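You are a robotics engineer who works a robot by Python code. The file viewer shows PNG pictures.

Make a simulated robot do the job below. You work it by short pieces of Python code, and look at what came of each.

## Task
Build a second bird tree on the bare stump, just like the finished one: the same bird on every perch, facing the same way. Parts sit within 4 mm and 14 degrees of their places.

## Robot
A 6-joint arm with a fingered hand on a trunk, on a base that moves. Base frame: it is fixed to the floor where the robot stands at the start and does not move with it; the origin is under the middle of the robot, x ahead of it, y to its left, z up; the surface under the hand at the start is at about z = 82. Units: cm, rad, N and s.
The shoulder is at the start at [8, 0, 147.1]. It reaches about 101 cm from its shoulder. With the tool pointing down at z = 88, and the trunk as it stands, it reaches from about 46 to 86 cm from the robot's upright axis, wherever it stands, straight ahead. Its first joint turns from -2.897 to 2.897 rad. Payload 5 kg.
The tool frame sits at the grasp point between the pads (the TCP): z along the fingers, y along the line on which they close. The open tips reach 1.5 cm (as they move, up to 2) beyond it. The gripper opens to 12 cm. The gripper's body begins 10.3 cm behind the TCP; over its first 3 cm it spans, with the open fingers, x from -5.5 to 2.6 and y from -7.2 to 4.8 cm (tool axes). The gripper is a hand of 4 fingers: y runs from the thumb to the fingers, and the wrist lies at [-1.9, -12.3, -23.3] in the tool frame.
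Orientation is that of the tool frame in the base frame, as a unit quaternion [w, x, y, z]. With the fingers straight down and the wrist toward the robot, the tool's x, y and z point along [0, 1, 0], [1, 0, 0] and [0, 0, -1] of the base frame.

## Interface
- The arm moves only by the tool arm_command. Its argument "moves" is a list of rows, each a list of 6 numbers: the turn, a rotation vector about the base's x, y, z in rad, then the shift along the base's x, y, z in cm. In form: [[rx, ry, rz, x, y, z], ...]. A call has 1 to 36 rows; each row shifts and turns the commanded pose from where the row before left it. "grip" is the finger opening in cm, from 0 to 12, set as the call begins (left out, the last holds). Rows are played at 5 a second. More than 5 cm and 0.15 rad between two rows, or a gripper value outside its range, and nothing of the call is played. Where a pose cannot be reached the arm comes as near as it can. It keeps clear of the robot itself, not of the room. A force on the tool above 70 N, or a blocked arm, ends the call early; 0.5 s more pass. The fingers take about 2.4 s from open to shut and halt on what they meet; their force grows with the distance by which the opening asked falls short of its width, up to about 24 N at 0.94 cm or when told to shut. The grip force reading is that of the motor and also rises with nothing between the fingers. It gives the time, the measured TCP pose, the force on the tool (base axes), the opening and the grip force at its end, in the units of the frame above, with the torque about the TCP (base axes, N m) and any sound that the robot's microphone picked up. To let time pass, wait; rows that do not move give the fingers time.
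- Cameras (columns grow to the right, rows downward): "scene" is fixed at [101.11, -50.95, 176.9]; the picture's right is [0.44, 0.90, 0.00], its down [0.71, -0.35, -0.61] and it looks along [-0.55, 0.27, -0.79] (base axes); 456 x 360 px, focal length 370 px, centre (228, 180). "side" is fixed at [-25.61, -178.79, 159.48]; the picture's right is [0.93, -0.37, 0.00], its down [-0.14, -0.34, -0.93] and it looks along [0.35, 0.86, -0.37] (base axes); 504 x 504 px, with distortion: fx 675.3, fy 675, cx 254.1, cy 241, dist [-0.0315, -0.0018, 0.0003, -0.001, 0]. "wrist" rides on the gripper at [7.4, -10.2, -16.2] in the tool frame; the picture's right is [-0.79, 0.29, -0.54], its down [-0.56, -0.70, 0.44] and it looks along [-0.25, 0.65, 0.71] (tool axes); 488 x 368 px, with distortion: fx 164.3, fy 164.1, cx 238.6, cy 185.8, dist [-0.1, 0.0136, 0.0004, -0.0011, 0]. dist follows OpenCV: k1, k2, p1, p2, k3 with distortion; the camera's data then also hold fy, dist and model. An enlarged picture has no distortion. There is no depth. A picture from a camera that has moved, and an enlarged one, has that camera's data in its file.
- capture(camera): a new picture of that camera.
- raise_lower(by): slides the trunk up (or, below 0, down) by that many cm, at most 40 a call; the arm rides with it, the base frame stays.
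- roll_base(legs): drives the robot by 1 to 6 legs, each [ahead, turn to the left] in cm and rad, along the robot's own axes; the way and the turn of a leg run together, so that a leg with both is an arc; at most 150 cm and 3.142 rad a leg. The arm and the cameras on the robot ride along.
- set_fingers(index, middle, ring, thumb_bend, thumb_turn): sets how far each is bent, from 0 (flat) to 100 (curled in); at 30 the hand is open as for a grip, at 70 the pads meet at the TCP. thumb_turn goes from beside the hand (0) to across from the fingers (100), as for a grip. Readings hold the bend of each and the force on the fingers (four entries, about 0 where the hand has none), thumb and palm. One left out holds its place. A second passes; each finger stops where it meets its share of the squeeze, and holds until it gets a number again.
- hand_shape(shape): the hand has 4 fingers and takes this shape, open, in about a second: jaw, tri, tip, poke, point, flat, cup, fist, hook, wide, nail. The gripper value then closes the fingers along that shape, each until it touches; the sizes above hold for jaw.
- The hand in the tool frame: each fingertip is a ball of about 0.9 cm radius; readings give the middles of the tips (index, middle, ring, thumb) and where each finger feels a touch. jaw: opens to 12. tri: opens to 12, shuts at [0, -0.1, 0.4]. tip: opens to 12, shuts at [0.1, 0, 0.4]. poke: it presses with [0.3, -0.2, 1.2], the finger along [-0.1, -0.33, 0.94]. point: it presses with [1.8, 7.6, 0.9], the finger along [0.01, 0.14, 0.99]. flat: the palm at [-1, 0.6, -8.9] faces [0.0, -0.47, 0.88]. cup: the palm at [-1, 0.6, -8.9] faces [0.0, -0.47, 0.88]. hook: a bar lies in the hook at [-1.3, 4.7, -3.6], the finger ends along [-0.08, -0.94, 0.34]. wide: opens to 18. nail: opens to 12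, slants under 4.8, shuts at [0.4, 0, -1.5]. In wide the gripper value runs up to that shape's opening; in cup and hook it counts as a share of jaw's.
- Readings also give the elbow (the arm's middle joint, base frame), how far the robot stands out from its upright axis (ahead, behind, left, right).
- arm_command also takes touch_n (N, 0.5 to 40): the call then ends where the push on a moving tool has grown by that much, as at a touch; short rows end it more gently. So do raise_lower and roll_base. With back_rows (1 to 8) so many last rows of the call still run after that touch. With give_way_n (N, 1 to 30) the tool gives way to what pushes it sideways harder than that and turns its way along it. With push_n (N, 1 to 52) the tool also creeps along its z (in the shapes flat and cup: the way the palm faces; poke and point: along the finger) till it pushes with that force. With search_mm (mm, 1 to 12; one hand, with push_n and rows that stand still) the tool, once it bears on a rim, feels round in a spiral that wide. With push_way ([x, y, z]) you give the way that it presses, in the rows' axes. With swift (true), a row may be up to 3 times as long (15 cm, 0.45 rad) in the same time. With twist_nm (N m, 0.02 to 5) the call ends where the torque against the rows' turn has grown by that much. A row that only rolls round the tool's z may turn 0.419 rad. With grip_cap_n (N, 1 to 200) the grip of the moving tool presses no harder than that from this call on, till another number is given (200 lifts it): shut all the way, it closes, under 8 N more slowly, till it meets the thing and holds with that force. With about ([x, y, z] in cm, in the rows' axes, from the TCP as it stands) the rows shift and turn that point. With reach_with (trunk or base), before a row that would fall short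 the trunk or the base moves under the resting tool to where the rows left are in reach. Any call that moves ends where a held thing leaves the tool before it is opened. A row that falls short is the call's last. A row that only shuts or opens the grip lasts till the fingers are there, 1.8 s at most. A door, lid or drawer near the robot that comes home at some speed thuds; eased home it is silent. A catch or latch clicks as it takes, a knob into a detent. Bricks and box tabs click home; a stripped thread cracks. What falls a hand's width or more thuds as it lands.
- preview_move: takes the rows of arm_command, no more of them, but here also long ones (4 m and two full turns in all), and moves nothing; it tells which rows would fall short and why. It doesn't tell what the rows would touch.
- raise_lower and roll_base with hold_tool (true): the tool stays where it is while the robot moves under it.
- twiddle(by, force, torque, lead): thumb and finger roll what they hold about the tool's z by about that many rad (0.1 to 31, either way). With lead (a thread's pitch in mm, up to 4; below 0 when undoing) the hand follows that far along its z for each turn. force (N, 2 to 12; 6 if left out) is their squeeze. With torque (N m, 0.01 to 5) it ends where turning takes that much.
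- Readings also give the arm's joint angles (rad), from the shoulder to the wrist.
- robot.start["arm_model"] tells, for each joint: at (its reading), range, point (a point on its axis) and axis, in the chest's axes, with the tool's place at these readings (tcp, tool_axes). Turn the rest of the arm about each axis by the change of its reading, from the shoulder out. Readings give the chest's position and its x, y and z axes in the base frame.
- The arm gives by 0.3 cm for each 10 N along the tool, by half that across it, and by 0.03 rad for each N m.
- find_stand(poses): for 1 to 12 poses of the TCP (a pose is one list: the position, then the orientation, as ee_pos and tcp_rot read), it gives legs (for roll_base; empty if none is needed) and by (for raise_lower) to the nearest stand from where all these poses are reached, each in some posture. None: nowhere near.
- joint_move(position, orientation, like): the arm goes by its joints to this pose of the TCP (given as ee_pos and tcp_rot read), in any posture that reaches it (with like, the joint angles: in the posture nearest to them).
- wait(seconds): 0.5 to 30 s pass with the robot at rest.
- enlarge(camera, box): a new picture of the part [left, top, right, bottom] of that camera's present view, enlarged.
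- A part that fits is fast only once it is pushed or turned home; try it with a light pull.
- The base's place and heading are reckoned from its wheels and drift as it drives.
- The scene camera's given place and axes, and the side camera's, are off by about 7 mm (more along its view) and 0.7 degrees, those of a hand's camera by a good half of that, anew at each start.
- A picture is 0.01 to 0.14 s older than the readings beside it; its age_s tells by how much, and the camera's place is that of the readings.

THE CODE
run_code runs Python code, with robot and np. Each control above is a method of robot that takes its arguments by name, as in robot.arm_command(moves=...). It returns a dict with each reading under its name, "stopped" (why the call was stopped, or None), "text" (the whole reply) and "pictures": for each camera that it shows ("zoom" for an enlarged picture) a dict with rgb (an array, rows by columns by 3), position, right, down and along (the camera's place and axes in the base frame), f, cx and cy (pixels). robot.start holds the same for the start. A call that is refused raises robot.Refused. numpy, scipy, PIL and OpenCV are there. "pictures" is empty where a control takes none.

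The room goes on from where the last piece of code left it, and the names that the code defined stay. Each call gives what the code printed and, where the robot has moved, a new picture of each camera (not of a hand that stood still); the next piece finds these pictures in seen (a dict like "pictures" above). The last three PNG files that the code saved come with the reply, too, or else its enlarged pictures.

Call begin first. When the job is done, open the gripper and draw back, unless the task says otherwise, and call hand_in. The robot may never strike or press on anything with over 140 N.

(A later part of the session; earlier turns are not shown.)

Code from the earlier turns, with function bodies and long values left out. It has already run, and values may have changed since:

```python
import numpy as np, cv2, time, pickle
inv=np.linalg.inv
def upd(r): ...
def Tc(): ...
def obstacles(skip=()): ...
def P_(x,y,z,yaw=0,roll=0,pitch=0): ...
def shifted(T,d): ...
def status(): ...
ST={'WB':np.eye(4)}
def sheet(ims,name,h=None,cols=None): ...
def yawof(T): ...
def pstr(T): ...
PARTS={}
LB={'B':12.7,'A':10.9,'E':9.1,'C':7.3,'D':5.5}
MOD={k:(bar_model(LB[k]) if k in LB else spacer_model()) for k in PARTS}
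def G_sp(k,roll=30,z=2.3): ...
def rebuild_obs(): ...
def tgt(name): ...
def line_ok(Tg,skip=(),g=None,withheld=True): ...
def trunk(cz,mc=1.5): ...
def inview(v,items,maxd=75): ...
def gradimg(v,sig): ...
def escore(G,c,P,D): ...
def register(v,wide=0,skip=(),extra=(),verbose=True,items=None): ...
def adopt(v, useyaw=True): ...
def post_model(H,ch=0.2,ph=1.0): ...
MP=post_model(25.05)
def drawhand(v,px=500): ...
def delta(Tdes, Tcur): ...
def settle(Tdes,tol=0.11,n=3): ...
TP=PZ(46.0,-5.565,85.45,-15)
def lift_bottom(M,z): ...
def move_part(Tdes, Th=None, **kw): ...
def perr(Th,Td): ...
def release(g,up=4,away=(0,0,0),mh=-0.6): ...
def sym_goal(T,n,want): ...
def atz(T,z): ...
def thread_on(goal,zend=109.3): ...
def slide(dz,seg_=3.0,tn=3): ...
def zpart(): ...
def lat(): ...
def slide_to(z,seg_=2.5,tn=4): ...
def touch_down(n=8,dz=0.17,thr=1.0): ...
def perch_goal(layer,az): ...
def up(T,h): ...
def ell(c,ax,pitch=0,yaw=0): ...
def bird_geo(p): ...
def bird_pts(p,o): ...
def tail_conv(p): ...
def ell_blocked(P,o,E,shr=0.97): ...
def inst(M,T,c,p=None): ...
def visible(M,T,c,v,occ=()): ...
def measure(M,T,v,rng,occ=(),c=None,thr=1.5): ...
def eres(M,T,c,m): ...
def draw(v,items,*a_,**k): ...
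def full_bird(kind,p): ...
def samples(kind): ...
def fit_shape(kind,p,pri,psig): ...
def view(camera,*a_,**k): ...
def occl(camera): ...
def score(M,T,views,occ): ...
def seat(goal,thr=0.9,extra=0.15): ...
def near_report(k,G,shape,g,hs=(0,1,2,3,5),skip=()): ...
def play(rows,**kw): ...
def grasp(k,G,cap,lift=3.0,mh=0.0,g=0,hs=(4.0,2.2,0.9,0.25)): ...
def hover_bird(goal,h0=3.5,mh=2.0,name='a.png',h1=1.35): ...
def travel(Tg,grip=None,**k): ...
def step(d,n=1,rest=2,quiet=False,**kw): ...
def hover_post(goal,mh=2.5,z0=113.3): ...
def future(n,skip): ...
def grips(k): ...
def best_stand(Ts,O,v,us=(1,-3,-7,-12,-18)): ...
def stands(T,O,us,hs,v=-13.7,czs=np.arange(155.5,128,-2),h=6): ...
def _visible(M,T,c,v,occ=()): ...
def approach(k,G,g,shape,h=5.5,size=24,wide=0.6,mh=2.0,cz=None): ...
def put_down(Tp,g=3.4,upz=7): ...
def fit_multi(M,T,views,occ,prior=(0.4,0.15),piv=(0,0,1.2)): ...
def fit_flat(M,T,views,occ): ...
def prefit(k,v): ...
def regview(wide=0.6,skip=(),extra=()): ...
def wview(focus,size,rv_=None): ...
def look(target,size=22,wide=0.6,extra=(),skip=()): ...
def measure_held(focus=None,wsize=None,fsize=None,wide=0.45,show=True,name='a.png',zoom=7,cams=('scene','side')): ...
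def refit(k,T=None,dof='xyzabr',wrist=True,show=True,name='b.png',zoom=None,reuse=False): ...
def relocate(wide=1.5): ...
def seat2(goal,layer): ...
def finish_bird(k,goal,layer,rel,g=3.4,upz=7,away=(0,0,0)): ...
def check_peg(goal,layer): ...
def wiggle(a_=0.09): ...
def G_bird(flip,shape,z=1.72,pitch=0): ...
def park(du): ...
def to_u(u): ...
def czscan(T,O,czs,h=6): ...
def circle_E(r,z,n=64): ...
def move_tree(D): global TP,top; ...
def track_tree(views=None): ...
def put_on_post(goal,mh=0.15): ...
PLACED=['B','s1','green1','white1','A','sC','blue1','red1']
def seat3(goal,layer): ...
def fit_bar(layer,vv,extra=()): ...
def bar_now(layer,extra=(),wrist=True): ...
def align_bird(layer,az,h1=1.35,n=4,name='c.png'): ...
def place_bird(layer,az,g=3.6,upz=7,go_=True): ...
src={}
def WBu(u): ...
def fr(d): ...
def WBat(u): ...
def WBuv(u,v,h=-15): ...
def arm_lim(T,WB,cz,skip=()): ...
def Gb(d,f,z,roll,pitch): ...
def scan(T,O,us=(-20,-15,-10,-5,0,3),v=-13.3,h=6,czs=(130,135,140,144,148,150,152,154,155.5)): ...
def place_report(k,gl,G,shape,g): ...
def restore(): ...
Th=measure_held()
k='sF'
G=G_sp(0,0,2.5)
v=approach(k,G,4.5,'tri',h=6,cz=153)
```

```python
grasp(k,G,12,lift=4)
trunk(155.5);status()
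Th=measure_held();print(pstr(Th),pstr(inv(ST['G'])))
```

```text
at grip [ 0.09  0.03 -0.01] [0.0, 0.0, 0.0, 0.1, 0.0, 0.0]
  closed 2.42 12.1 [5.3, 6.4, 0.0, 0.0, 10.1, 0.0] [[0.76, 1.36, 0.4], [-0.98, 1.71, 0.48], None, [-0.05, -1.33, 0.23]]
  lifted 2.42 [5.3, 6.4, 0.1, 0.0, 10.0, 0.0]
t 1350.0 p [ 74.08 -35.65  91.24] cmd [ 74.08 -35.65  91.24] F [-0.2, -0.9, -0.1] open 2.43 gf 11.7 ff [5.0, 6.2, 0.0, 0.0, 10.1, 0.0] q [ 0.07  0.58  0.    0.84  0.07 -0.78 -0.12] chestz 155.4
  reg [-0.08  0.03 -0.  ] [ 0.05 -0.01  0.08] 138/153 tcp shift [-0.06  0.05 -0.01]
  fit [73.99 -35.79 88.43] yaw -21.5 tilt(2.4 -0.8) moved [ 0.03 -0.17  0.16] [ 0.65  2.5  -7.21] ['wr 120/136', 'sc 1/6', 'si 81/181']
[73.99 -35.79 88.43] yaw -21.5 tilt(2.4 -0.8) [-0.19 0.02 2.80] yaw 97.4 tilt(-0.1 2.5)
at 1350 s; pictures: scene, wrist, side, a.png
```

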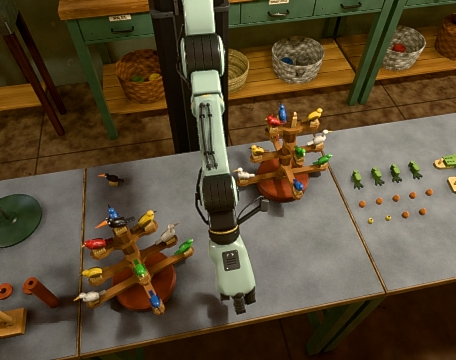

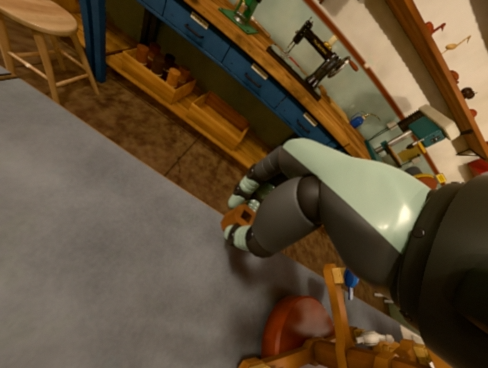

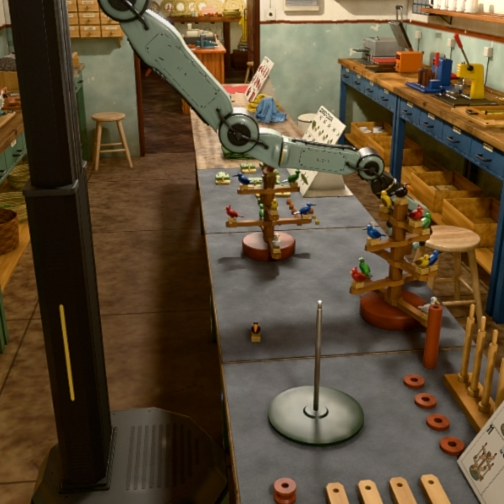

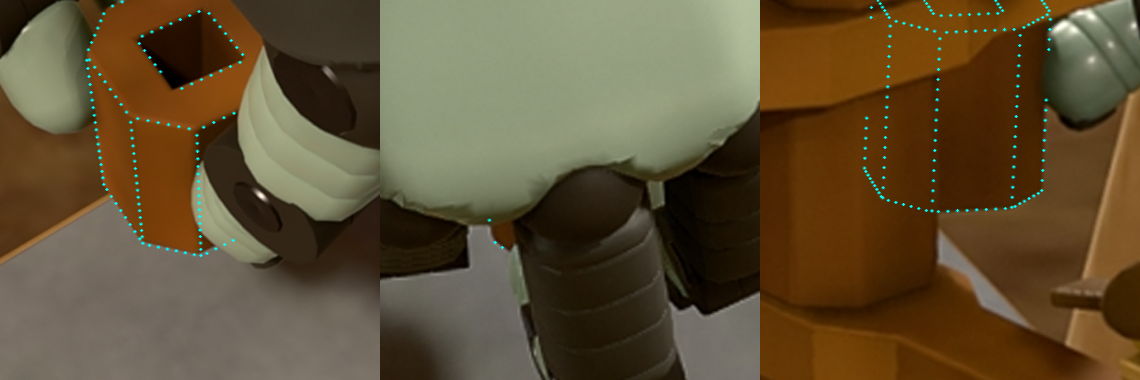

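```python
to_u(-18);status()
track_tree()
goal=shifted(sym_goal(tgt('S4'),4,-14),[0,0,-0.13]);print(pstr(goal),pstr(goal@ST['G']))
print(place_report(k,goal,ST['G'],'tri',4.6))
Th=hover_post(goal);status();print(pstr(inv(ST['G'])))
```

```text
plan ends: arm 7.1 17.8 hand 6.4 14.6 self 14.3 11.3
  path nodes 2 rows 24 min clear [7.36 7.77]
  drove: clear 15.4 stopped None uvh [-18.39 -13.51 -14.9 ]
  reg [-0.3   0.06  0.03] [ 0.03 -0.   -0.21] 2479/4584 tcp shift [-0.34  0.04  0.02]
  uvh [-18.72 -13.34 -15.11]
t 1359.0 p [ 35.76 -26.88 121.26] cmd [ 35.76 -26.88 121.26] F [-0.4, 0.2, 0.3] open 2.4 gf 12.0 ff [4.6, 6.7, 0.0, 0.0, 10.0, 0.1] q [ 0.13  0.35  0.    2.19  0.07 -1.9  -0.08] chestz 155.5
  tree moved [-0. -0.] -0.02
[46.02 -5.71 106.80] yaw -14.3 tilt(0.0 0.0) [45.90 -5.49 109.60] yaw 83.1 tilt(2.5 -0.4)
{'sF': 0.74, 'red2': 1.43}
  plan ends: arm 28.3 19.1 hand 16.5 1.7 self 11.3 11.3
  path nodes 3 rows 17 min clear [19.06  1.74]
  reg [ 0.11 -0.03  0.04] [ 0.07 -0.01  0.  ] 2461/4040 tcp shift [ 0.12 -0.01  0.03]
  fit [46.17 -5.98 113.26] yaw -15.3 tilt(-1.8 1.6) moved [ 0.02 -0.18 -0.03] [-1.77 -1.61 -0.91] ['wr 118/138', 'sc 51/71', 'si 122/194']
  part-goal [ 0.15 -0.27  6.46] rot [-1.59 -1.84 -1.02]
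  slide clearance [13.1   0.56 10.41  0.4 ]
  reg [0.01 0.05 0.07] [-0.05 -0.02  0.09] 2204/3642 tcp shift [0.03 0.05 0.08]
  fit [45.98 -5.73 111.85] yaw -15.2 tilt(0.1 0.1) moved [-0.08 -0.16  0.01] [ 0.11 -0.24 -0.88] ['wr 115/134', 'sc 40/56', 'si 137/195']
  part-goal [-0.04 -0.02  5.05] rot [-0.14  0.07 -0.88]
t 1365.7 p [ 45.98  -5.29 114.59] cmd [ 45.96  -5.32 114.63] F [1.0, 0.2, -0.3] open 2.41 gf 12.1 ff [4.9, 5.9, 0.0, 0.0, 9.5, 0.1] q [-0.34  0.37  0.    1.9  -0.1  -1.62  0.16] chestz 155.5
[-0.55 -0.00 2.81] yaw 99.1 tilt(1.3 0.4)
at 1366 s; pictures: scene, wrist, side, a.png
```

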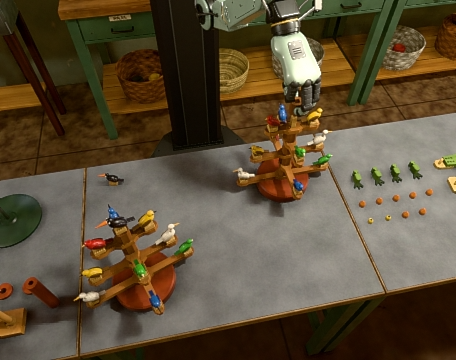

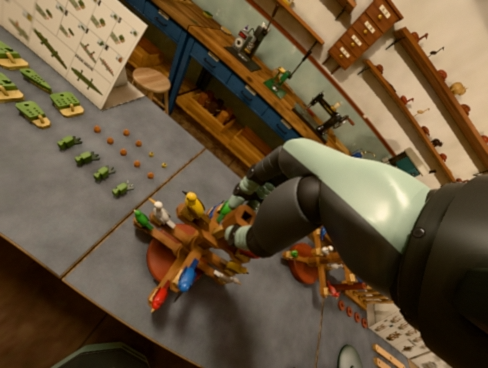

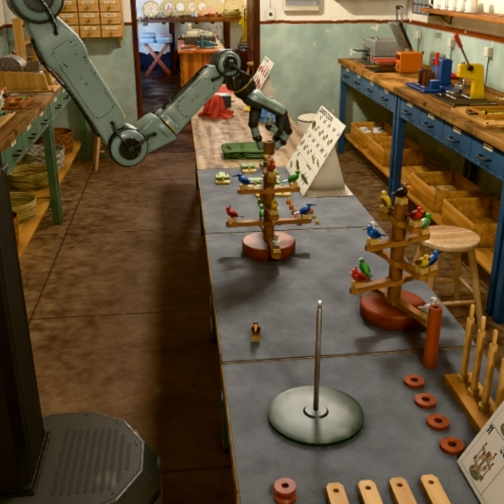

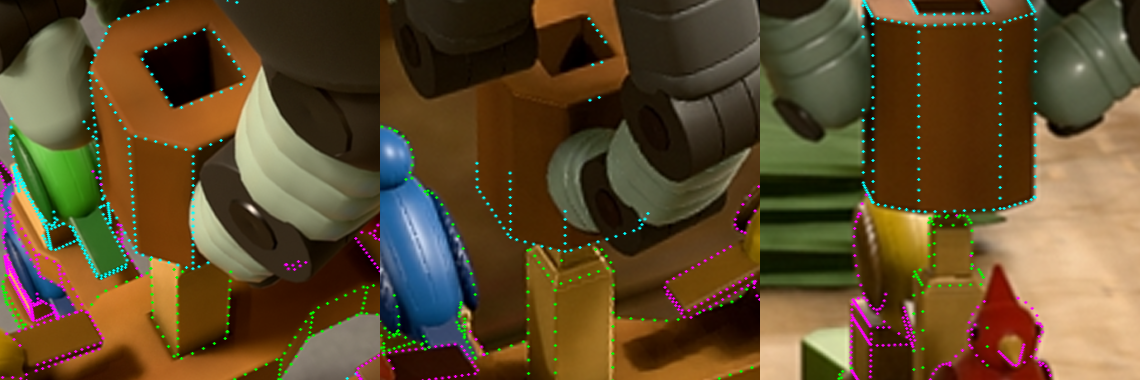

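```python
print(line_ok(goal@ST['G'],withheld=False))
ok=put_on_post(goal,mh=0.1);print(ok);status()
```

```text
[13.07  0.55 10.47  0.41]
  z 110.49 F [0.29, -0.2, -0.04] ff [5.0, 5.9, 0.0, 9.4]
  z 110.20 F [-0.36, -0.02, -0.46] ff [5.0, 5.8, 0.0, 9.4]
  z 110.01 F [0.32, -0.6, -0.22] ff [5.0, 5.9, 0.1, 9.3]
  z 109.65 F [-0.09, -0.37, -0.06] ff [5.0, 6.1, 0.1, 9.6]
  z 109.52 F [0.04, 0.0, -0.21] ff [5.2, 6.4, 0.0, 10.1]
  z 109.21 F [-0.1, -0.03, 0.1] ff [5.2, 6.4, 0.0, 10.1]
  z 107.43 F [-0.36, -0.17, 0.06] ff [5.1, 6.2, 0.0, 10.4]
  z 107.26 F [-0.33, 0.05, 0.07] ff [5.1, 6.3, 0.0, 10.1]
  z 107.07 F [-0.09, -0.03, -0.3] ff [5.1, 6.3, 0.1, 10.1]
  z 106.87 F [-0.8, 0.38, 0.09] ff [3.9, 6.6, 0.1, 10.1]
  z 106.74 F [-0.17, -0.08, 0.87] ff [4.1, 6.9, 0.1, 10.2]
  z 106.71 F [-0.16, -0.08, 3.37] ff [4.1, 7.4, 0.0, 10.6]
  reg [-0.01 -0.03  0.02] [ 0.14 -0.   -0.02] 2057/3081 tcp shift [-0.01  0.01  0.  ]
  fit [46.07 -5.70 106.79] yaw -15.1 tilt(-0.1 -0.1) moved [ 0.05  0.01 -0.01] [ 0.13 -0.15 -0.74] ['wr 110/131', 'sc 32/50', 'si 66/137']
  part-goal [ 0.05  0.01 -0.01] rot [ 0.13 -0.15 -0.74]
True
t 1378.4 p [ 45.81  -5.29 109.54] cmd [ 45.93  -5.33 109.38] F [0.2, -0.2, 2.9] open 2.36 gf 11.5 ff [4.1, 7.4, 0.0, 0.0, 10.6, 0.0] q [-0.33  0.31  0.    1.82 -0.08 -1.48  0.15] chestz 155.5
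at 1378 s; pictures: scene, wrist, side, c.png
```

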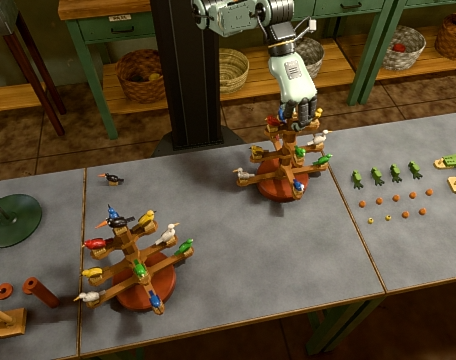

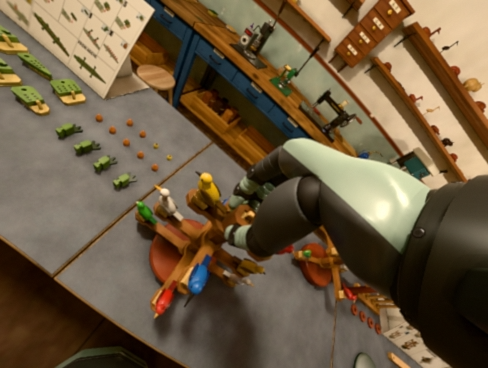

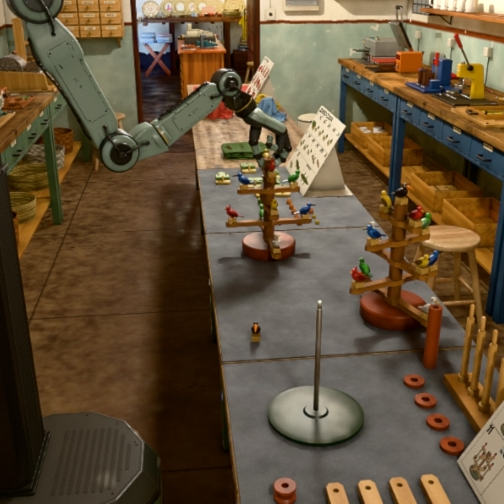

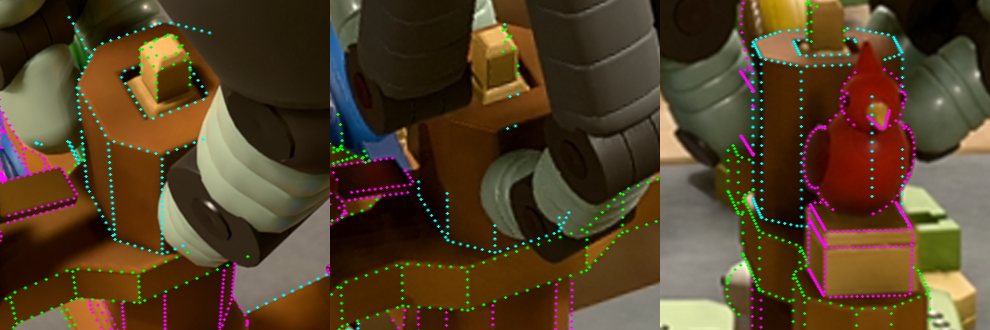

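```python
step([0,0,0.15],1,0)
release(4.6,7)
refit(k,name='c.png');perr(PARTS[k],goal);PLACED.append(k);track_tree();status()
k='black';G=G_bird(1,'jaw')
czscan(PARTS[k]@G,obstacles((k,)),[152,155.5])
v=approach(k,G,3.4,'jaw',h=7)
prefit(k,v);status()
```

```text
z 106.81 F [-0.1, -0.8, 0.8] ff [4.2, 7.4, 0.1, 10.1]
  released: opening 4.68 ff [0.0, 0.0, 0.1, 0.0, 0.0, 0.0]
  reg [-0.01  0.09  0.02] [0.08 0.   0.02] 1964/3501 tcp shift [-0.01  0.11  0.01]
  fit [46.06 -5.70 106.79] yaw -15.2 tilt(-0.0 -0.0) moved [-0.01  0.    0.  ] [-0.11  0.1  -0.13] ['wr 161/181', 'sc 152/196', 'si 76/137']
  part-goal [ 0.04  0.01 -0.01] rot [ 0.02 -0.04 -0.87]
  tree moved [-0. -0.] -0.11
t 1382.7 p [ 45.84  -5.25 116.53] cmd [ 45.88  -5.3  116.54] F [0.3, 0.6, 0.2] open 4.68 gf 0.0 ff [0.1, 0.1, 0.1, 0.0, 0.0, 0.1] q [-0.33  0.39  0.    1.92 -0.08 -1.67  0.14] chestz 155.4
[(152, (10.2, 0.86, 1.24, 5.5)), (155.5, (10.2, 0.96, 1.1, 5.6))]
  plan ends: arm 19.4 24.3 hand 4.5 8.7 self 11.7 8.5
  path nodes 3 rows 30 min clear [18.82  3.36]
  reg [-0.07 -0.18 -0.01] [ 0.03 -0.    0.06] 472/763 tcp shift [-0.06 -0.17 -0.01]
  true-cmd [-0.15 -0.22 -0.01] [-0.15 -0.03  0.16]
  descent clearance (arm, hand, self, joint) [12.15 15.67  8.54  0.95] to part 0.67
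  fit [23.21 -53.52 81.82] yaw -113.6 tilt(0.0 0.0) moved [-0.01  0.01  0.  ] [ 0.    0.   -0.41] ['wr 169/212', 'sc 181/210', 'si 159/266']
  wrist score 0.58
t 1396.5 p [ 23.13 -53.63  90.53] cmd [ 23.21 -53.58  90.52] F [0.1, 0.6, 0.2] open 3.46 gf 0.0 ff [0.0, 0.0, 0.1, 0.0, 0.0, 0.0] q [ 0.76  0.23  0.    1.37  0.4  -1.08 -0.71] chestz 155.4
at 1397 s; pictures: scene, wrist, side, c.png, b.png
```

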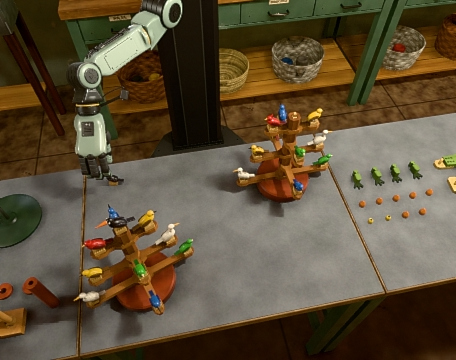

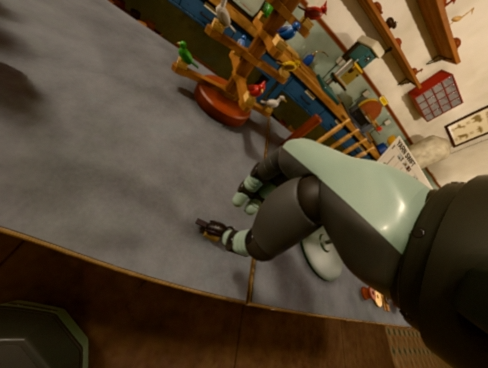

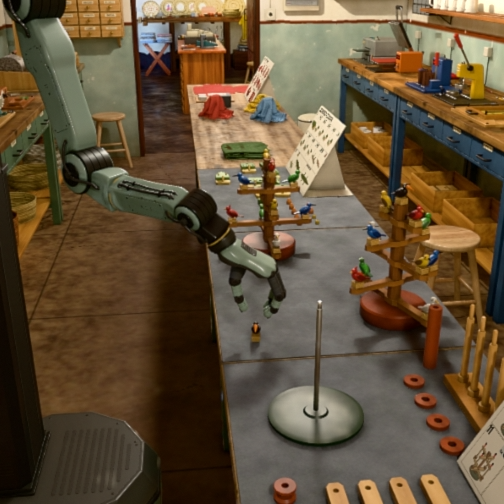

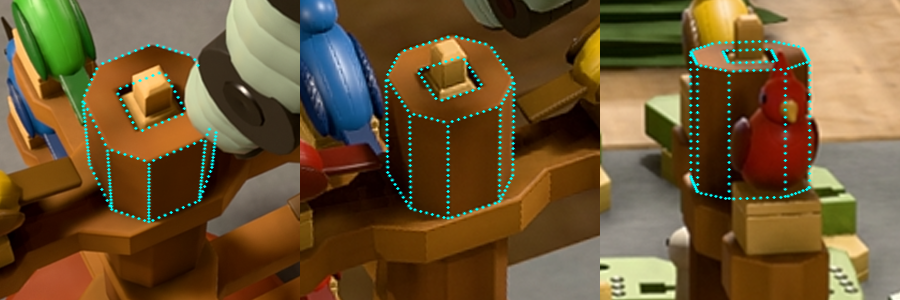

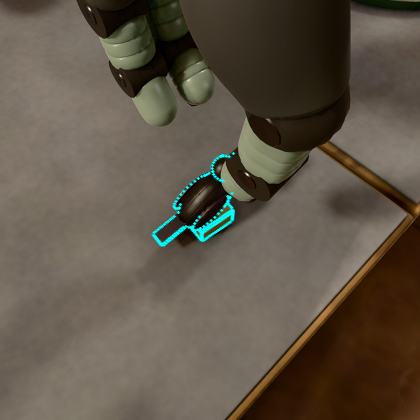

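```python
grasp(k,G,8,lift=5)
status()
Th=measure_held();print(pstr(Th),pstr(inv(ST['G'])))
print(pstr(tgt('top')),scan(tgt('top')@ST['G'],obstacles((k,)),us=(-18.7,),h=7),place_report(k,tgt('top'),ST['G'],'jaw',3.6))
```

```text
at grip [ 0.01 -0.22 -0.08] [0.1, 0.0, 0.0, 0.0, 0.1, 0.0]
  closed 1.37 7.8 [4.3, 2.9, 0.0, 0.1, 6.8, 0.0] [[0.73, 0.87, 0.44], [-1.42, 0.72, 0.43], None, [0.05, -1.23, 0.38]]
  lifted 1.36 [4.1, 2.8, 0.0, 0.0, 7.0, 0.0]
t 1406.5 p [ 23.37 -53.52  88.48] cmd [ 23.3  -53.5   88.49] F [0.6, -0.6, -0.1] open 1.36 gf 7.9 ff [4.1, 2.8, 0.0, 0.0, 7.0, 0.0] q [ 0.75  0.24  0.    1.3   0.41 -1.02 -0.71] chestz 155.4
  reg [-0.2   0.24 -0.04] [ 0.04 -0.03 -0.02] 233/391 tcp shift [-0.2   0.25 -0.05]
  scores [0.46 0.46 0.45 0.45 0.45] 31
  fit [22.83 -53.54 86.63] yaw -117.3 tilt(5.0 1.8) moved [-0.   -0.01  0.  ] [-0.07 -0.06  0.06] ['wr 100/137', 'sc 56/79', 'si 131/235']
[22.83 -53.54 86.63] yaw -117.3 tilt(5.0 1.8) [-0.39 -0.20 1.80] yaw -176.7 tilt(3.8 3.9)
[46.02 -5.71 110.55] yaw -104.3 tilt(0.0 0.0) [(-18.7, 155.5, 15.4, 0.33)] {'post': 1.1, 'sF': 1.02, 'black': 0.52}
at 1407 s; pictures: scene, wrist, side, a.png
```

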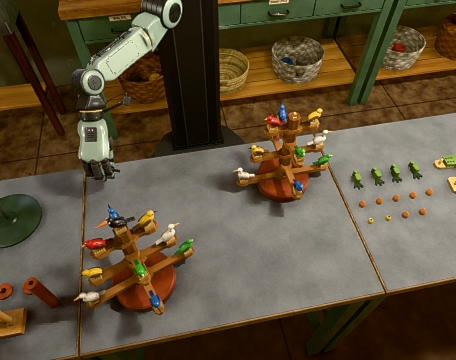

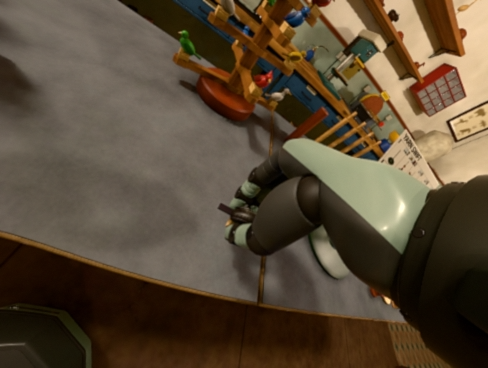

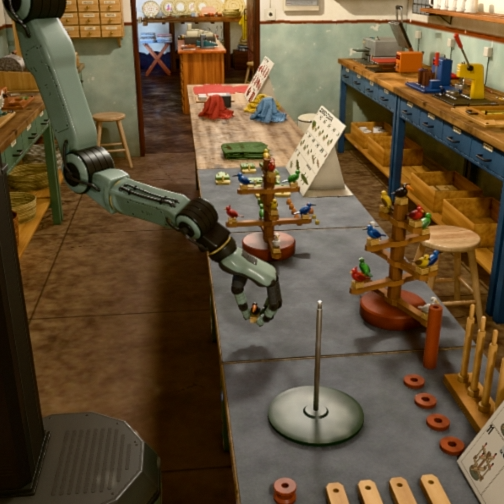

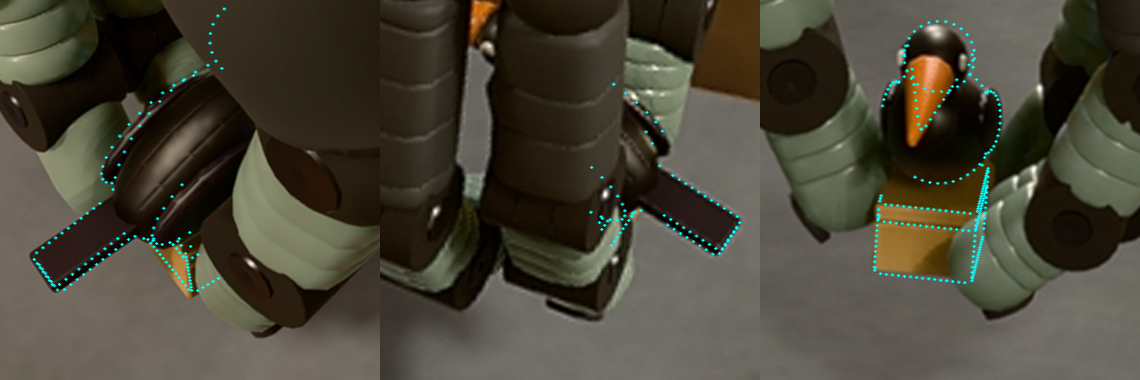

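```python
try:
    place_bird(None,-90,g=3.6,upz=7,go_=True)
except Exception as e:
    import traceback;traceback.print_exc()
status()
```

```text
tree moved [-0. -0.] -0.11
  plan ends: arm 17.1 18.5 hand 4.8 2.5 self 8.6 11.0
  path nodes 3 rows 29 min clear [17.61  2.52]
  reg [0.11 0.22 0.07] [ 0.03 -0.    0.11] 2227/3852 tcp shift [0.13 0.25 0.06]
  scores [0.57 0.57 0.57 0.57 0.53] 7
  fit [46.02 -5.40 114.05] yaw -105.9 tilt(-2.1 -3.1) moved [ 0.    0.   -0.01] [ 0.08 -0.2  -0.08] ['wr 116/143', 'sc 9/10', 'si 121/188']
  part-goal [0.01 0.31 3.5 ] rot [ 3.14 -2.04 -1.58]
  seat clearance [15.66  0.2  10.74  0.44]
  reg [-0.12  0.02  0.11] [0.06 0.02 0.03] 2345/3827 tcp shift [-0.12  0.04  0.1 ]
  scores [0.48 0.46 0.46 0.46 0.46] 7
  fit [45.89 -5.64 112.02] yaw -106.0 tilt(2.3 -0.3) moved [-0. -0.  0.] [0.12 0.12 0.01] ['wr 118/137', 'sc 5/14', 'si 108/215']
  part-goal [-0.13  0.07  1.47] rot [ 0.24  2.28 -1.68]
  reg [ 0.02 -0.01 -0.  ] [ 0.06 -0.04  0.07] 2351/3853 tcp shift [ 0.04  0.02 -0.  ]
  scores [0.49 0.49 0.48 0.47 0.46] 7
  fit [46.20 -5.79 111.88] yaw -102.5 tilt(-3.0 0.7) moved [0. 0. 0.] [0.01 0.05 0.05] ['wr 109/125', 'sc 10/15', 'si 106/221']
  part-goal [ 0.18 -0.09  1.33] rot [-0.78 -2.95  1.86]
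  reg [-0.15 -0.07 -0.02] [ 0.11 -0.01  0.08] 2315/3812 tcp shift [-0.14 -0.03 -0.04]
  scores [0.49 0.48 0.48 0.45 0.42] 7
  fit [45.93 -5.69 111.88] yaw -104.5 tilt(2.8 -0.3) moved [-0.    0.    0.01] [-0.1   0.32 -0.08] ['wr 118/131', 'sc 10/14', 'si 105/214']
  part-goal [-0.09  0.02  1.33] rot [ 0.27  2.84 -0.18]
  z 111.73 F [0.5, -0.7, 1.2] ff [3.2, 2.1, 0.0, 5.3]
  z 111.40 F [-0.32, -0.38, 0.8] ff [2.9, 1.8, 0.0, 5.4]
  z 110.97 F [-2.34, 0.26, 0.78] ff [3.8, 1.9, 0.1, 8.1]
  reg [-0.03 -0.08  0.1 ] [0.03 0.07 0.02] 2285/3716 tcp shift [-0.04 -0.07  0.08]
  scores [0.47 0.47 0.47 0.47 0.47] 31
  fit [46.27 -5.39 110.87] yaw -102.7 tilt(-1.4 -0.6) moved [ 0.   -0.   -0.01] [-0.18  0.08 -0.1 ] ['wr 109/142', 'sc 6/12', 'si 122/203']
  bird on peg frame [-0.37  0.16  0.32]
Traceback (most recent call last):
  File "code163", line 2, in <module>
    place_bird(None,-90,g=3.6,upz=7,go_=True)
    ~~~~~~~~~~^^^^^^^^^^^^^^^^^^^^^^^^^^^^^^^
  File "code99", line 28, in place_bird
    if rel is None: raise RuntimeError('not on the peg')
                    ^^^^^^^^^^^^^^^^^^^^^^^^^^^^^^^^^^^^
RuntimeError: not on the peg
t 1421.5 p [ 46.44  -5.42 112.64] cmd [ 46.35  -5.36 112.75] F [-3.4, 0.4, 0.5] open 1.55 gf 8.0 ff [3.8, 1.9, 0.1, 0.0, 8.1, 0.0] q [-0.36  0.34  0.    1.86 -0.15 -1.55  0.21] chestz 155.5
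at 1422 s; pictures: scene, wrist, side, c.png, a.png
```

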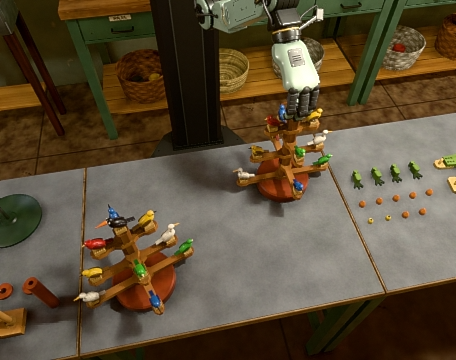

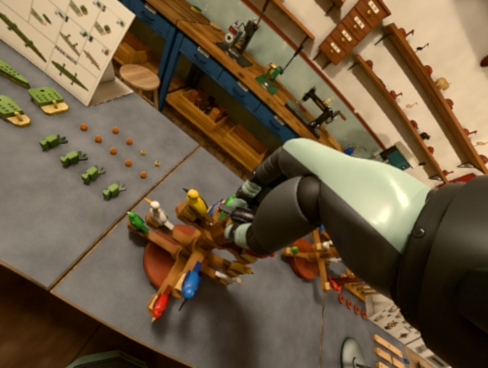

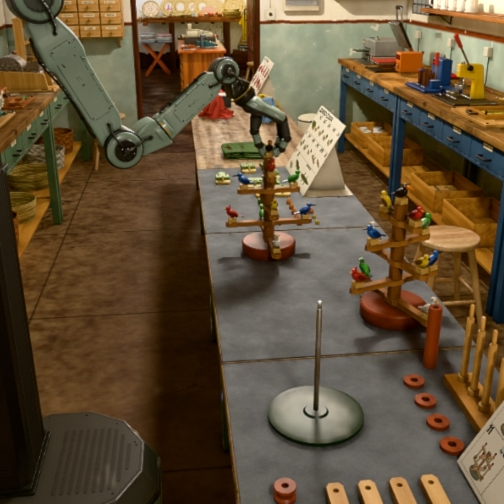

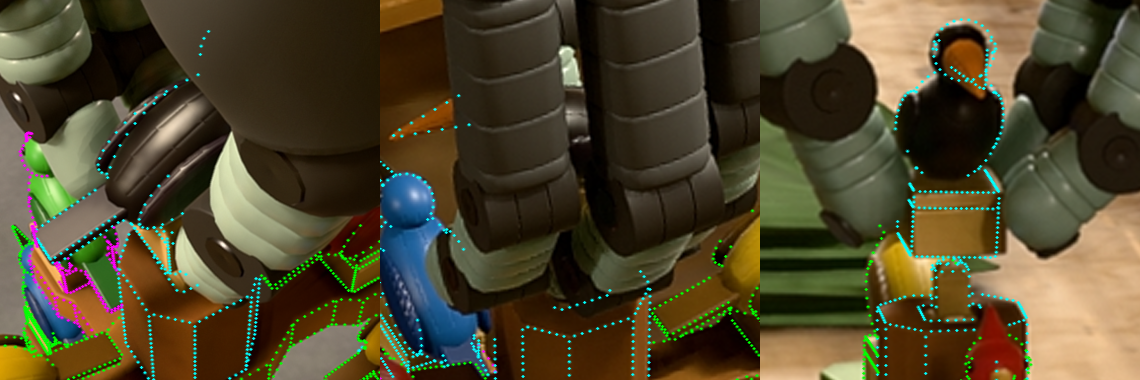

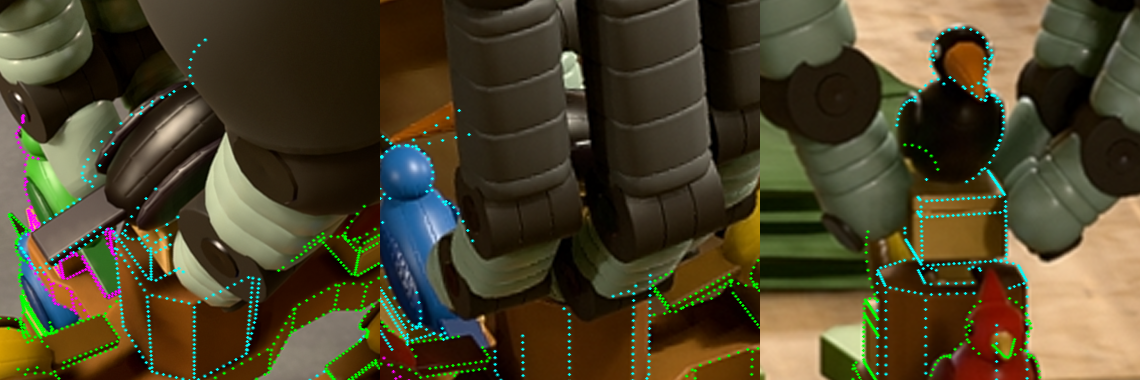

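```python
def imb():
    r=upd(robot.wait(seconds=0.6));f=r['finger forces'];return f[4]-f[0]-f[1],r['mean force'],f
for i in range(4):
    b,F_,f=imb();print(round(b,2),np.round(F_,2),np.round(f,1))
    if abs(b)<0.7: break
    step(-Tc()[:3,1]*0.07*np.sign(b),1,1)
track_tree()
vs=view('side',TP[:3,3]+[0,0,25.5],(9,10));vs2=view('side',TP[:3,3]+[0,0,0],(20,12))
sheet([draw(vs,[(MOD['sF'],PARTS['sF']),(MP,TP)],TP[:3,3]+[0,0,26],8,450),draw(vs2,[(MOD['B'],PARTS['B'])],TP[:3,3]+[0,0,-1],18,450)],'a.png');status()
```

```text
2.4 [-2.48  0.42  0.3 ] [3.8 1.9 0.1 0.1 8.1 0. ]
  z 110.79 F [-1.2, 0.3, 1.5] ff [4.0, 2.3, 0.1, 7.6]
1.5 [-1.5   0.34  0.06] [3.8 2.1 0.  0.  7.4 0.1]
  z 110.89 F [0.9, 0.2, -0.4] ff [4.3, 2.7, 0.0, 6.9]
-0.1 [ 0.04 -0.05  0.37] [4.4 3.  0.  0.  7.3 0.1]
  tree moved [ 0. -0.] -0.11
t 1424.3 p [ 46.35  -5.36 112.73] cmd [ 46.24  -5.35 112.74] F [-0.5, -0.9, -0.3] open 1.49 gf 8.1 ff [4.4, 3.0, 0.0, 0.0, 7.3, 0.1] q [-0.36  0.34  0.    1.87 -0.15 -1.55  0.21] chestz 155.5
at 1424 s; pictures: scene, wrist, side, a.png
```

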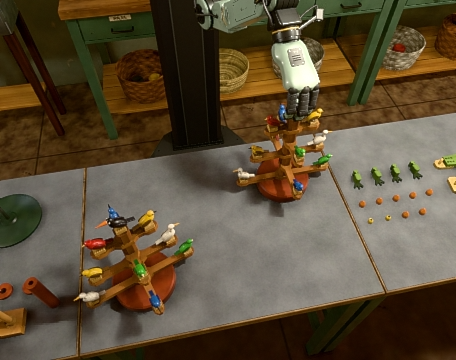

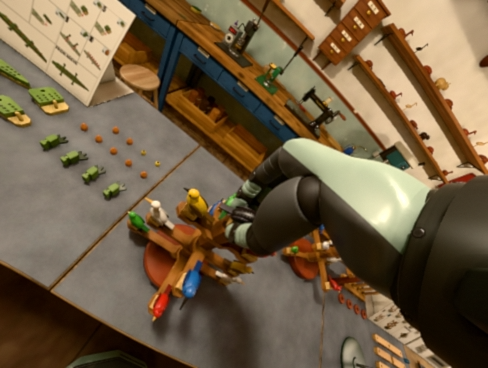

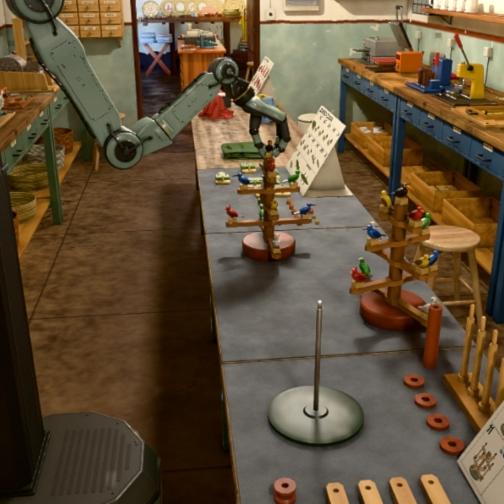

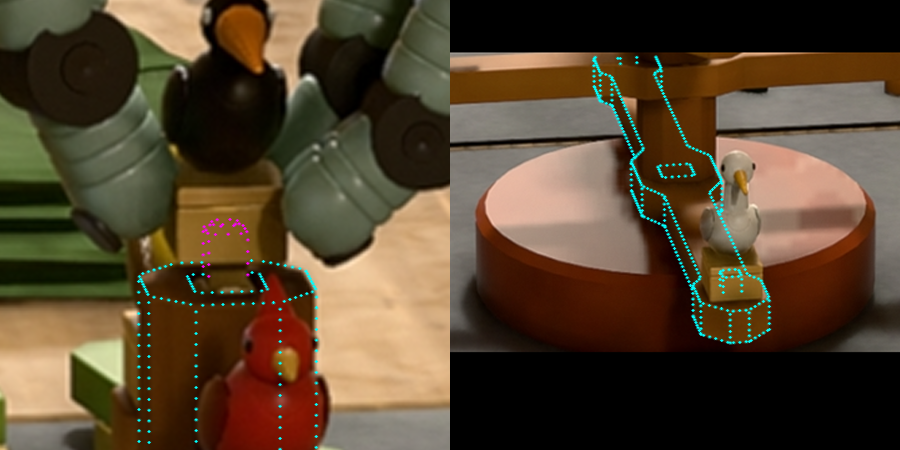

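```python
step([0,0,-0.15],1,1);b,F_,f=imb();print(b,F_,f)
ST['Th']=shifted(tgt('top'),[0,0,0.1]);
release(3.6,7.5)
PARTS[k]=tgt('top');rebuild_obs()
refit(k,T=shifted(tgt('top'),[0,0,-0.1]));perr(PARTS[k],tgt('top'));PLACED.append(k) if k not in PLACED else None;status()
```

```text
z 110.76 F [0.4, -0.5, -0.7] ff [4.5, 2.8, 0.0, 7.4]
4.440892098500626e-16 [-0.04, 0.41, -0.48] [4.5, 2.9, 0.0, 0.1, 7.4, 0.0]
  released: opening 3.71 ff [0.0, 0.0, 0.0, 0.0, 0.1, 0.1]
  reg [ 0.02 -0.14  0.03] [ 0.04 -0.02  0.15] 2167/4018 tcp shift [ 0.05 -0.1   0.03]
  fit [45.94 -5.68 110.41] yaw -105.9 tilt(1.2 -0.5) moved [-0.08  0.02 -0.04] [ 0.5   1.22 -1.6 ] ['wr 161/198', 'sc 217/285', 'si 112/251']
  part-goal [-0.08  0.02 -0.14] rot [ 0.5   1.22 -1.6 ]
t 1429.6 p [ 46.27  -5.31 120.01] cmd [ 46.25  -5.37 120.08] F [0.6, -0.1, -0.1] open 3.69 gf 0.1 ff [0.0, 0.0, 0.1, 0.0, 0.0, 0.0] q [-0.36  0.45  0.    1.96 -0.16 -1.74  0.18] chestz 155.5
at 1430 s; pictures: scene, wrist, side, b.png
```

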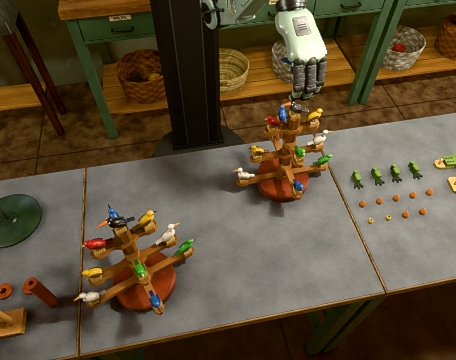

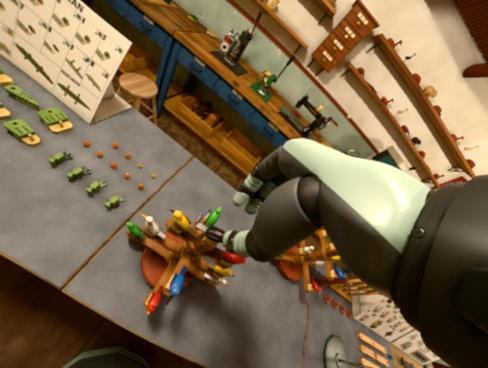

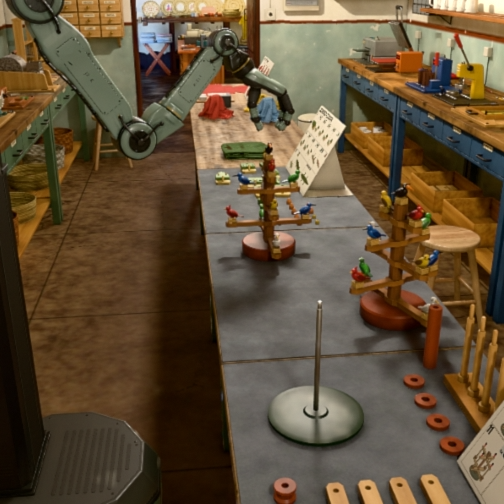

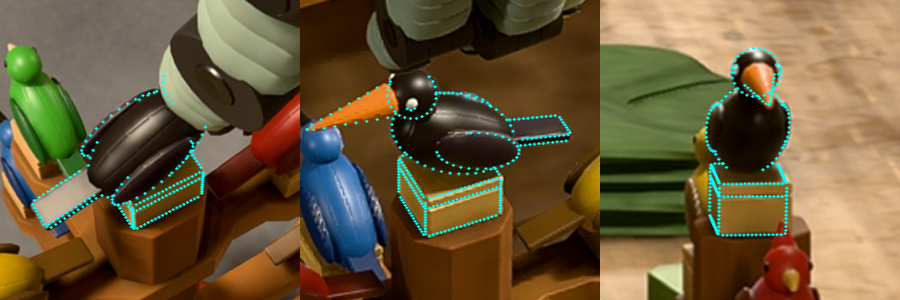

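```python
print(ST['held'],PLACED)
travel(P_(36,-27,121,-15,0)) if False else None
to_u(-18.7)
KEY={'B':'B0','A':'B1','E':'B2','C':'B3','D':'B4','s1':'S0','sC':'S1','sN':'S2','sM':'S3','sF':'S4','green1':(0,90),'white1':(0,-90),'blue1':(1,0),'red1':(1,180),'white2':(2,90),'yellow1':(2,-90),'green2':(3,0),'blue2':(3,180),'yellow2':(4,90),'red2':(4,-90),'black':'top'}
def nominal(n):
    key=KEY[n];T=tgt(key)
    if key=='top': z=110.4
    else:
        i=key[0] if isinstance(key,tuple) else int(key[1]);z=85.4+5*i+(0 if key[0]=='B' else 1.4)
    T=T.copy();T[2,3]=z;return T
def table():
    for n in KEY:
        T=PARTS[n];N=nominal(n);sym=360 if 'bp' in MOD[n] else (180 if n in LB else 90)
        dy=(yawof(T)-yawof(N)+sym/2)%sym-sym/2;d=TP[:3,:3].T@(T[:3,3]-N[:3,3])
        print('%-8s %-9s d(mm) %s |%.1f| yaw %+.1f tilt %.1f'%(n,KEY[n],np.round(d*10,1),np.linalg.norm(d)*10,dy,np.degrees(np.arccos(T[2,2]))))
import io,contextlib
def refit_all(wrist=True):
    if wrist: regview(0.45)
    for n in KEY:
        buf=io.StringIO()
        with contextlib.redirect_stdout(buf): refit(n,wrist=wrist,show=False,reuse=True)
        print(n,buf.getvalue().strip().split('moved')[-1])
refit_all();table();print(pstr(TP))
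```

```text
None ['B', 's1', 'green1', 'white1', 'A', 'sC', 'blue1', 'red1', 'E', 'sN', 'white2', 'yellow1', 'C', 'sM', 'green2', 'blue2', 'D', 'yellow2', 'red2', 'sF', 'black']
  plan ends: arm 19.3 28.1 hand 4.0 16.9 self 12.2 11.2
  path nodes 2 rows 13 min clear [19.53  3.94]
  drove: clear 16.8 stopped None uvh [-18.55 -13.37 -14.65]
  reg [-0.18 -0.09  0.03] [ 0.13 -0.02  0.07] 2485/4456 tcp shift [-0.16 -0.04  0.01]
  uvh [-18.7  -13.52 -14.58]
  reg [ 0.   -0.03  0.02] [ 0.12 -0.02  0.  ] 2484/4458 tcp shift [0.01 0.   0.01]
B  [ 0.01 -0.   -0.  ] [-0.02  0.16  0.02] ['wr 174/250', 'sc 248/294', 'si 148/225']
A  [ 0.01 -0.   -0.03] [-0.64  0.14 -0.18] ['wr 160/192', 'sc 155/184', 'si 245/327']
E  [-0.01  0.02 -0.03] [ 0.01  0.19 -0.13] ['wr 184/236', 'sc 193/242', 'si 129/215']
C  [-0.    0.   -0.02] [ 0.18 -0.05 -0.25] ['wr 155/190', 'sc 139/171', 'si 173/285']
D  [-0.01 -0.01  0.01] [ 0.07  0.47 -0.27] ['wr 164/211', 'sc 191/231', 'si 74/172']
s1  [ 0.01 -0.01  0.  ] [-0.48  0.35  0.  ] ['wr 43/61', 'sc 56/66', 'si 73/111']
sC  [-0.04  0.05 -0.02] [0.74 0.54 0.87] ['wr 44/67', 'sc 83/97', 'si 44/77']
sN  [ 0.05 -0.01 -0.  ] [-0.26 -0.54 -0.7 ] ['wr 57/69', 'sc 58/69', 'si 59/88']
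sM  [-0.05 -0.01 -0.02] [0.79 0.51 1.73] ['wr 54/71', 'sc 90/100', 'si 67/92']
sF  [-0.   -0.02  0.  ] [-0.5   0.28  0.74] ['wr 111/131', 'sc 128/155', 'si 65/111']
green1  [-0.03  0.04 -0.03] [-0.69 -0.44  0.05] ['wr 156/238', 'sc 183/257', 'si 83/115']
white1  [ 0.01 -0.01  0.01] [ 0.22 -0.01 -0.28] ['wr 186/264', 'sc 241/311', 'si 152/256']
blue1  [-0.05 -0.16 -0.01] [-2.45  0.65 -1.08] ['wr 68/86', 'sc 210/285', 'si 234/287']
red1  [ 0.    0.01 -0.01] [-0.35  0.28  0.22] ['wr 172/246', 'sc 62/98', 'si 183/284']
white2  [-0.01  0.04  0.04] [ 0.74 -1.34 -0.4 ] ['wr 173/254', 'sc 224/283', 'si 21/34']
yellow1  [-0.02  0.03 -0.02] [ 0.61 -0.11 -0.91] ['wr 196/256', 'sc 229/284', 'si 165/248']
green2  [-0.03 -0.07  0.03] [ 0.05 -0.24  0.22] ['wr 171/248', 'sc 204/285', 'si 202/293']
blue2  [ 0.    0.02 -0.02] [-0.07  0.11  0.03] ['wr 221/270', 'sc 96/157', 'si 155/282']
yellow2  [ 0.03  0.01 -0.01] [-0.04 -0.1  -0.48] ['wr 175/215', 'sc 159/244', 'si 47/85']
red2  [-0.03  0.01 -0.02] [-0.1  -0.24  0.29] ['wr 229/284', 'sc 220/294', 'si 157/249']
black  [-0.    0.01 -0.01] [-0.45 -0.04  0.42] ['wr 234/283', 'sc 213/293', 'si 106/241']
B        B0        d(mm) [ 0.5 -0.1  0. ] |0.5| yaw +1.2 tilt 0.5
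A        B1        d(mm) [ 0.3 -0.2 -0.4] |0.5| yaw +0.8 tilt 0.5
E        B2        d(mm) [-0.2  0.1 -0. ] |0.2| yaw +0.8 tilt 0.7
C        B3        d(mm) [-0.2 -0.3 -0.5] |0.6| yaw +1.3 tilt 0.5
D        B4        d(mm) [-0.  -0.1 -0. ] |0.1| yaw -0.8 tilt 0.6
s1       S0        d(mm) [ 0.4 -0.1  0.3] |0.4| yaw +0.4 tilt 0.3
sC       S1        d(mm) [-0.4  0.3 -0. ] |0.5| yaw +1.0 tilt 0.8
sN       S2        d(mm) [ 0.3 -0.5 -0.1] |0.6| yaw +0.3 tilt 0.7
sM       S3        d(mm) [-0.3 -0.4 -0.1] |0.5| yaw +1.0 tilt 1.0
sF       S4        d(mm) [ 0.4 -0.  -0. ] |0.4| yaw -0.1 tilt 0.5
green1   (0, 90)   d(mm) [-2.7  0.7  0.2] |2.8| yaw +0.4 tilt 0.8
white1   (0, -90)  d(mm) [ 2.8 -0.1  0.2] |2.8| yaw -0.3 tilt 0.8
blue1    (1, 0)    d(mm) [0.6 0.5 0. ] |0.7| yaw +0.2 tilt 1.3
red1     (1, 180)  d(mm) [-0.1 -2.4 -0.3] |2.4| yaw +0.6 tilt 1.7
white2   (2, 90)   d(mm) [-2.   1.1 -0.1] |2.3| yaw +0.8 tilt 0.5
yellow1  (2, -90)  d(mm) [ 0.9  0.4 -0.1] |1.0| yaw -0.2 tilt 1.0
green2   (3, 0)    d(mm) [-0.1  0.7 -0.2] |0.8| yaw +0.7 tilt 1.0
blue2    (3, 180)  d(mm) [-0.5 -3.1 -0.3] |3.1| yaw -0.4 tilt 1.5
yellow2  (4, 90)   d(mm) [-0.2  0.4 -0.2] |0.5| yaw +1.4 tilt 1.1
red2     (4, -90)  d(mm) [-1.1  0.  -0.1] |1.1| yaw +1.2 tilt 1.1
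black    top       d(mm) [-0.9  0.1  0. ] |0.9| yaw -1.2 tilt 1.2
[46.02 -5.71 85.45] yaw -14.3 tilt(0.0 0.0)
at 1435 s; pictures: scene, wrist, side, 6683_zoom.png, 6684_zoom.png, 6685_zoom.png
```

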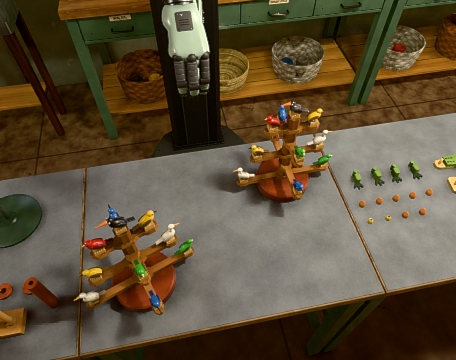

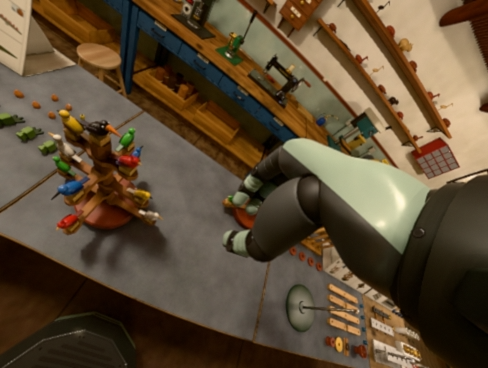

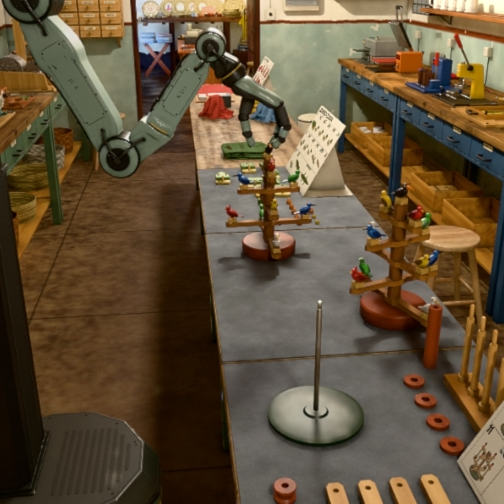

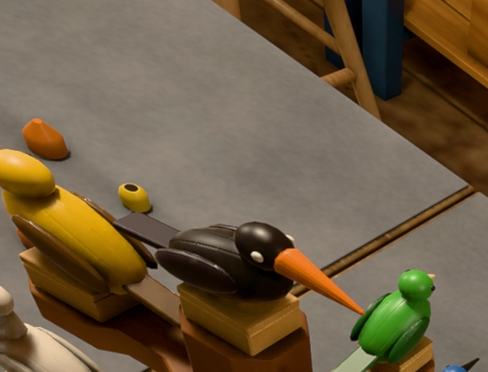

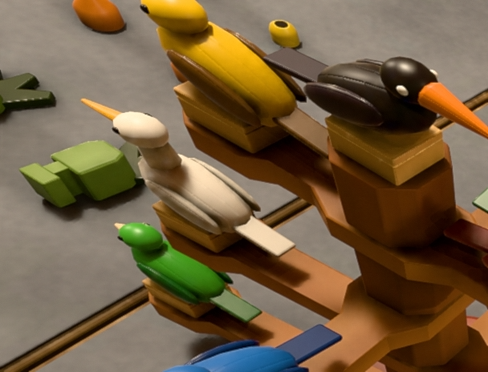

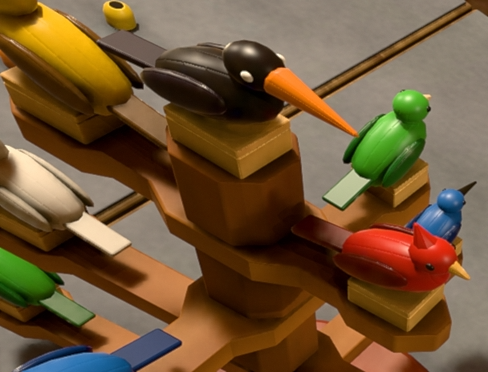

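```python
print(src['view'][1][:1500] if 'view' in src else None)
print(src['draw'][1][:1200])
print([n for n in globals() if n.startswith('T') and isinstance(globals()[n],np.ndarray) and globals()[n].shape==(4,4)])
for n in ('TF','TREE','FT'):
    if n in globals(): print(n,type(globals()[n]))
c0=TP[:3,3]+[0,0,-1.5]
vs=[view('scene',c0,(18,16)),view('side',c0,(18,10)),wview(c0,20)]
sheet([draw(v_,[],c0,18,620) for v_ in vs],'a.png')
```

```text
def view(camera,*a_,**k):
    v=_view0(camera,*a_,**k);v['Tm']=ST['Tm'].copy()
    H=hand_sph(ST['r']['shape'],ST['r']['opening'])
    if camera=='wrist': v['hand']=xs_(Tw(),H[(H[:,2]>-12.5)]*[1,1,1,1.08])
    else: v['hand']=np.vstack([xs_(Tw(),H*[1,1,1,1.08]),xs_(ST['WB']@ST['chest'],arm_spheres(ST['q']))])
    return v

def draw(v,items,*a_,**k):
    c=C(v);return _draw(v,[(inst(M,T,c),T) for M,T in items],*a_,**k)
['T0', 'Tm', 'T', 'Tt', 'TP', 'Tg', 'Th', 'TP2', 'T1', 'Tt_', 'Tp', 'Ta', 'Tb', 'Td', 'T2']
at 1435 s; pictures: a.png
```

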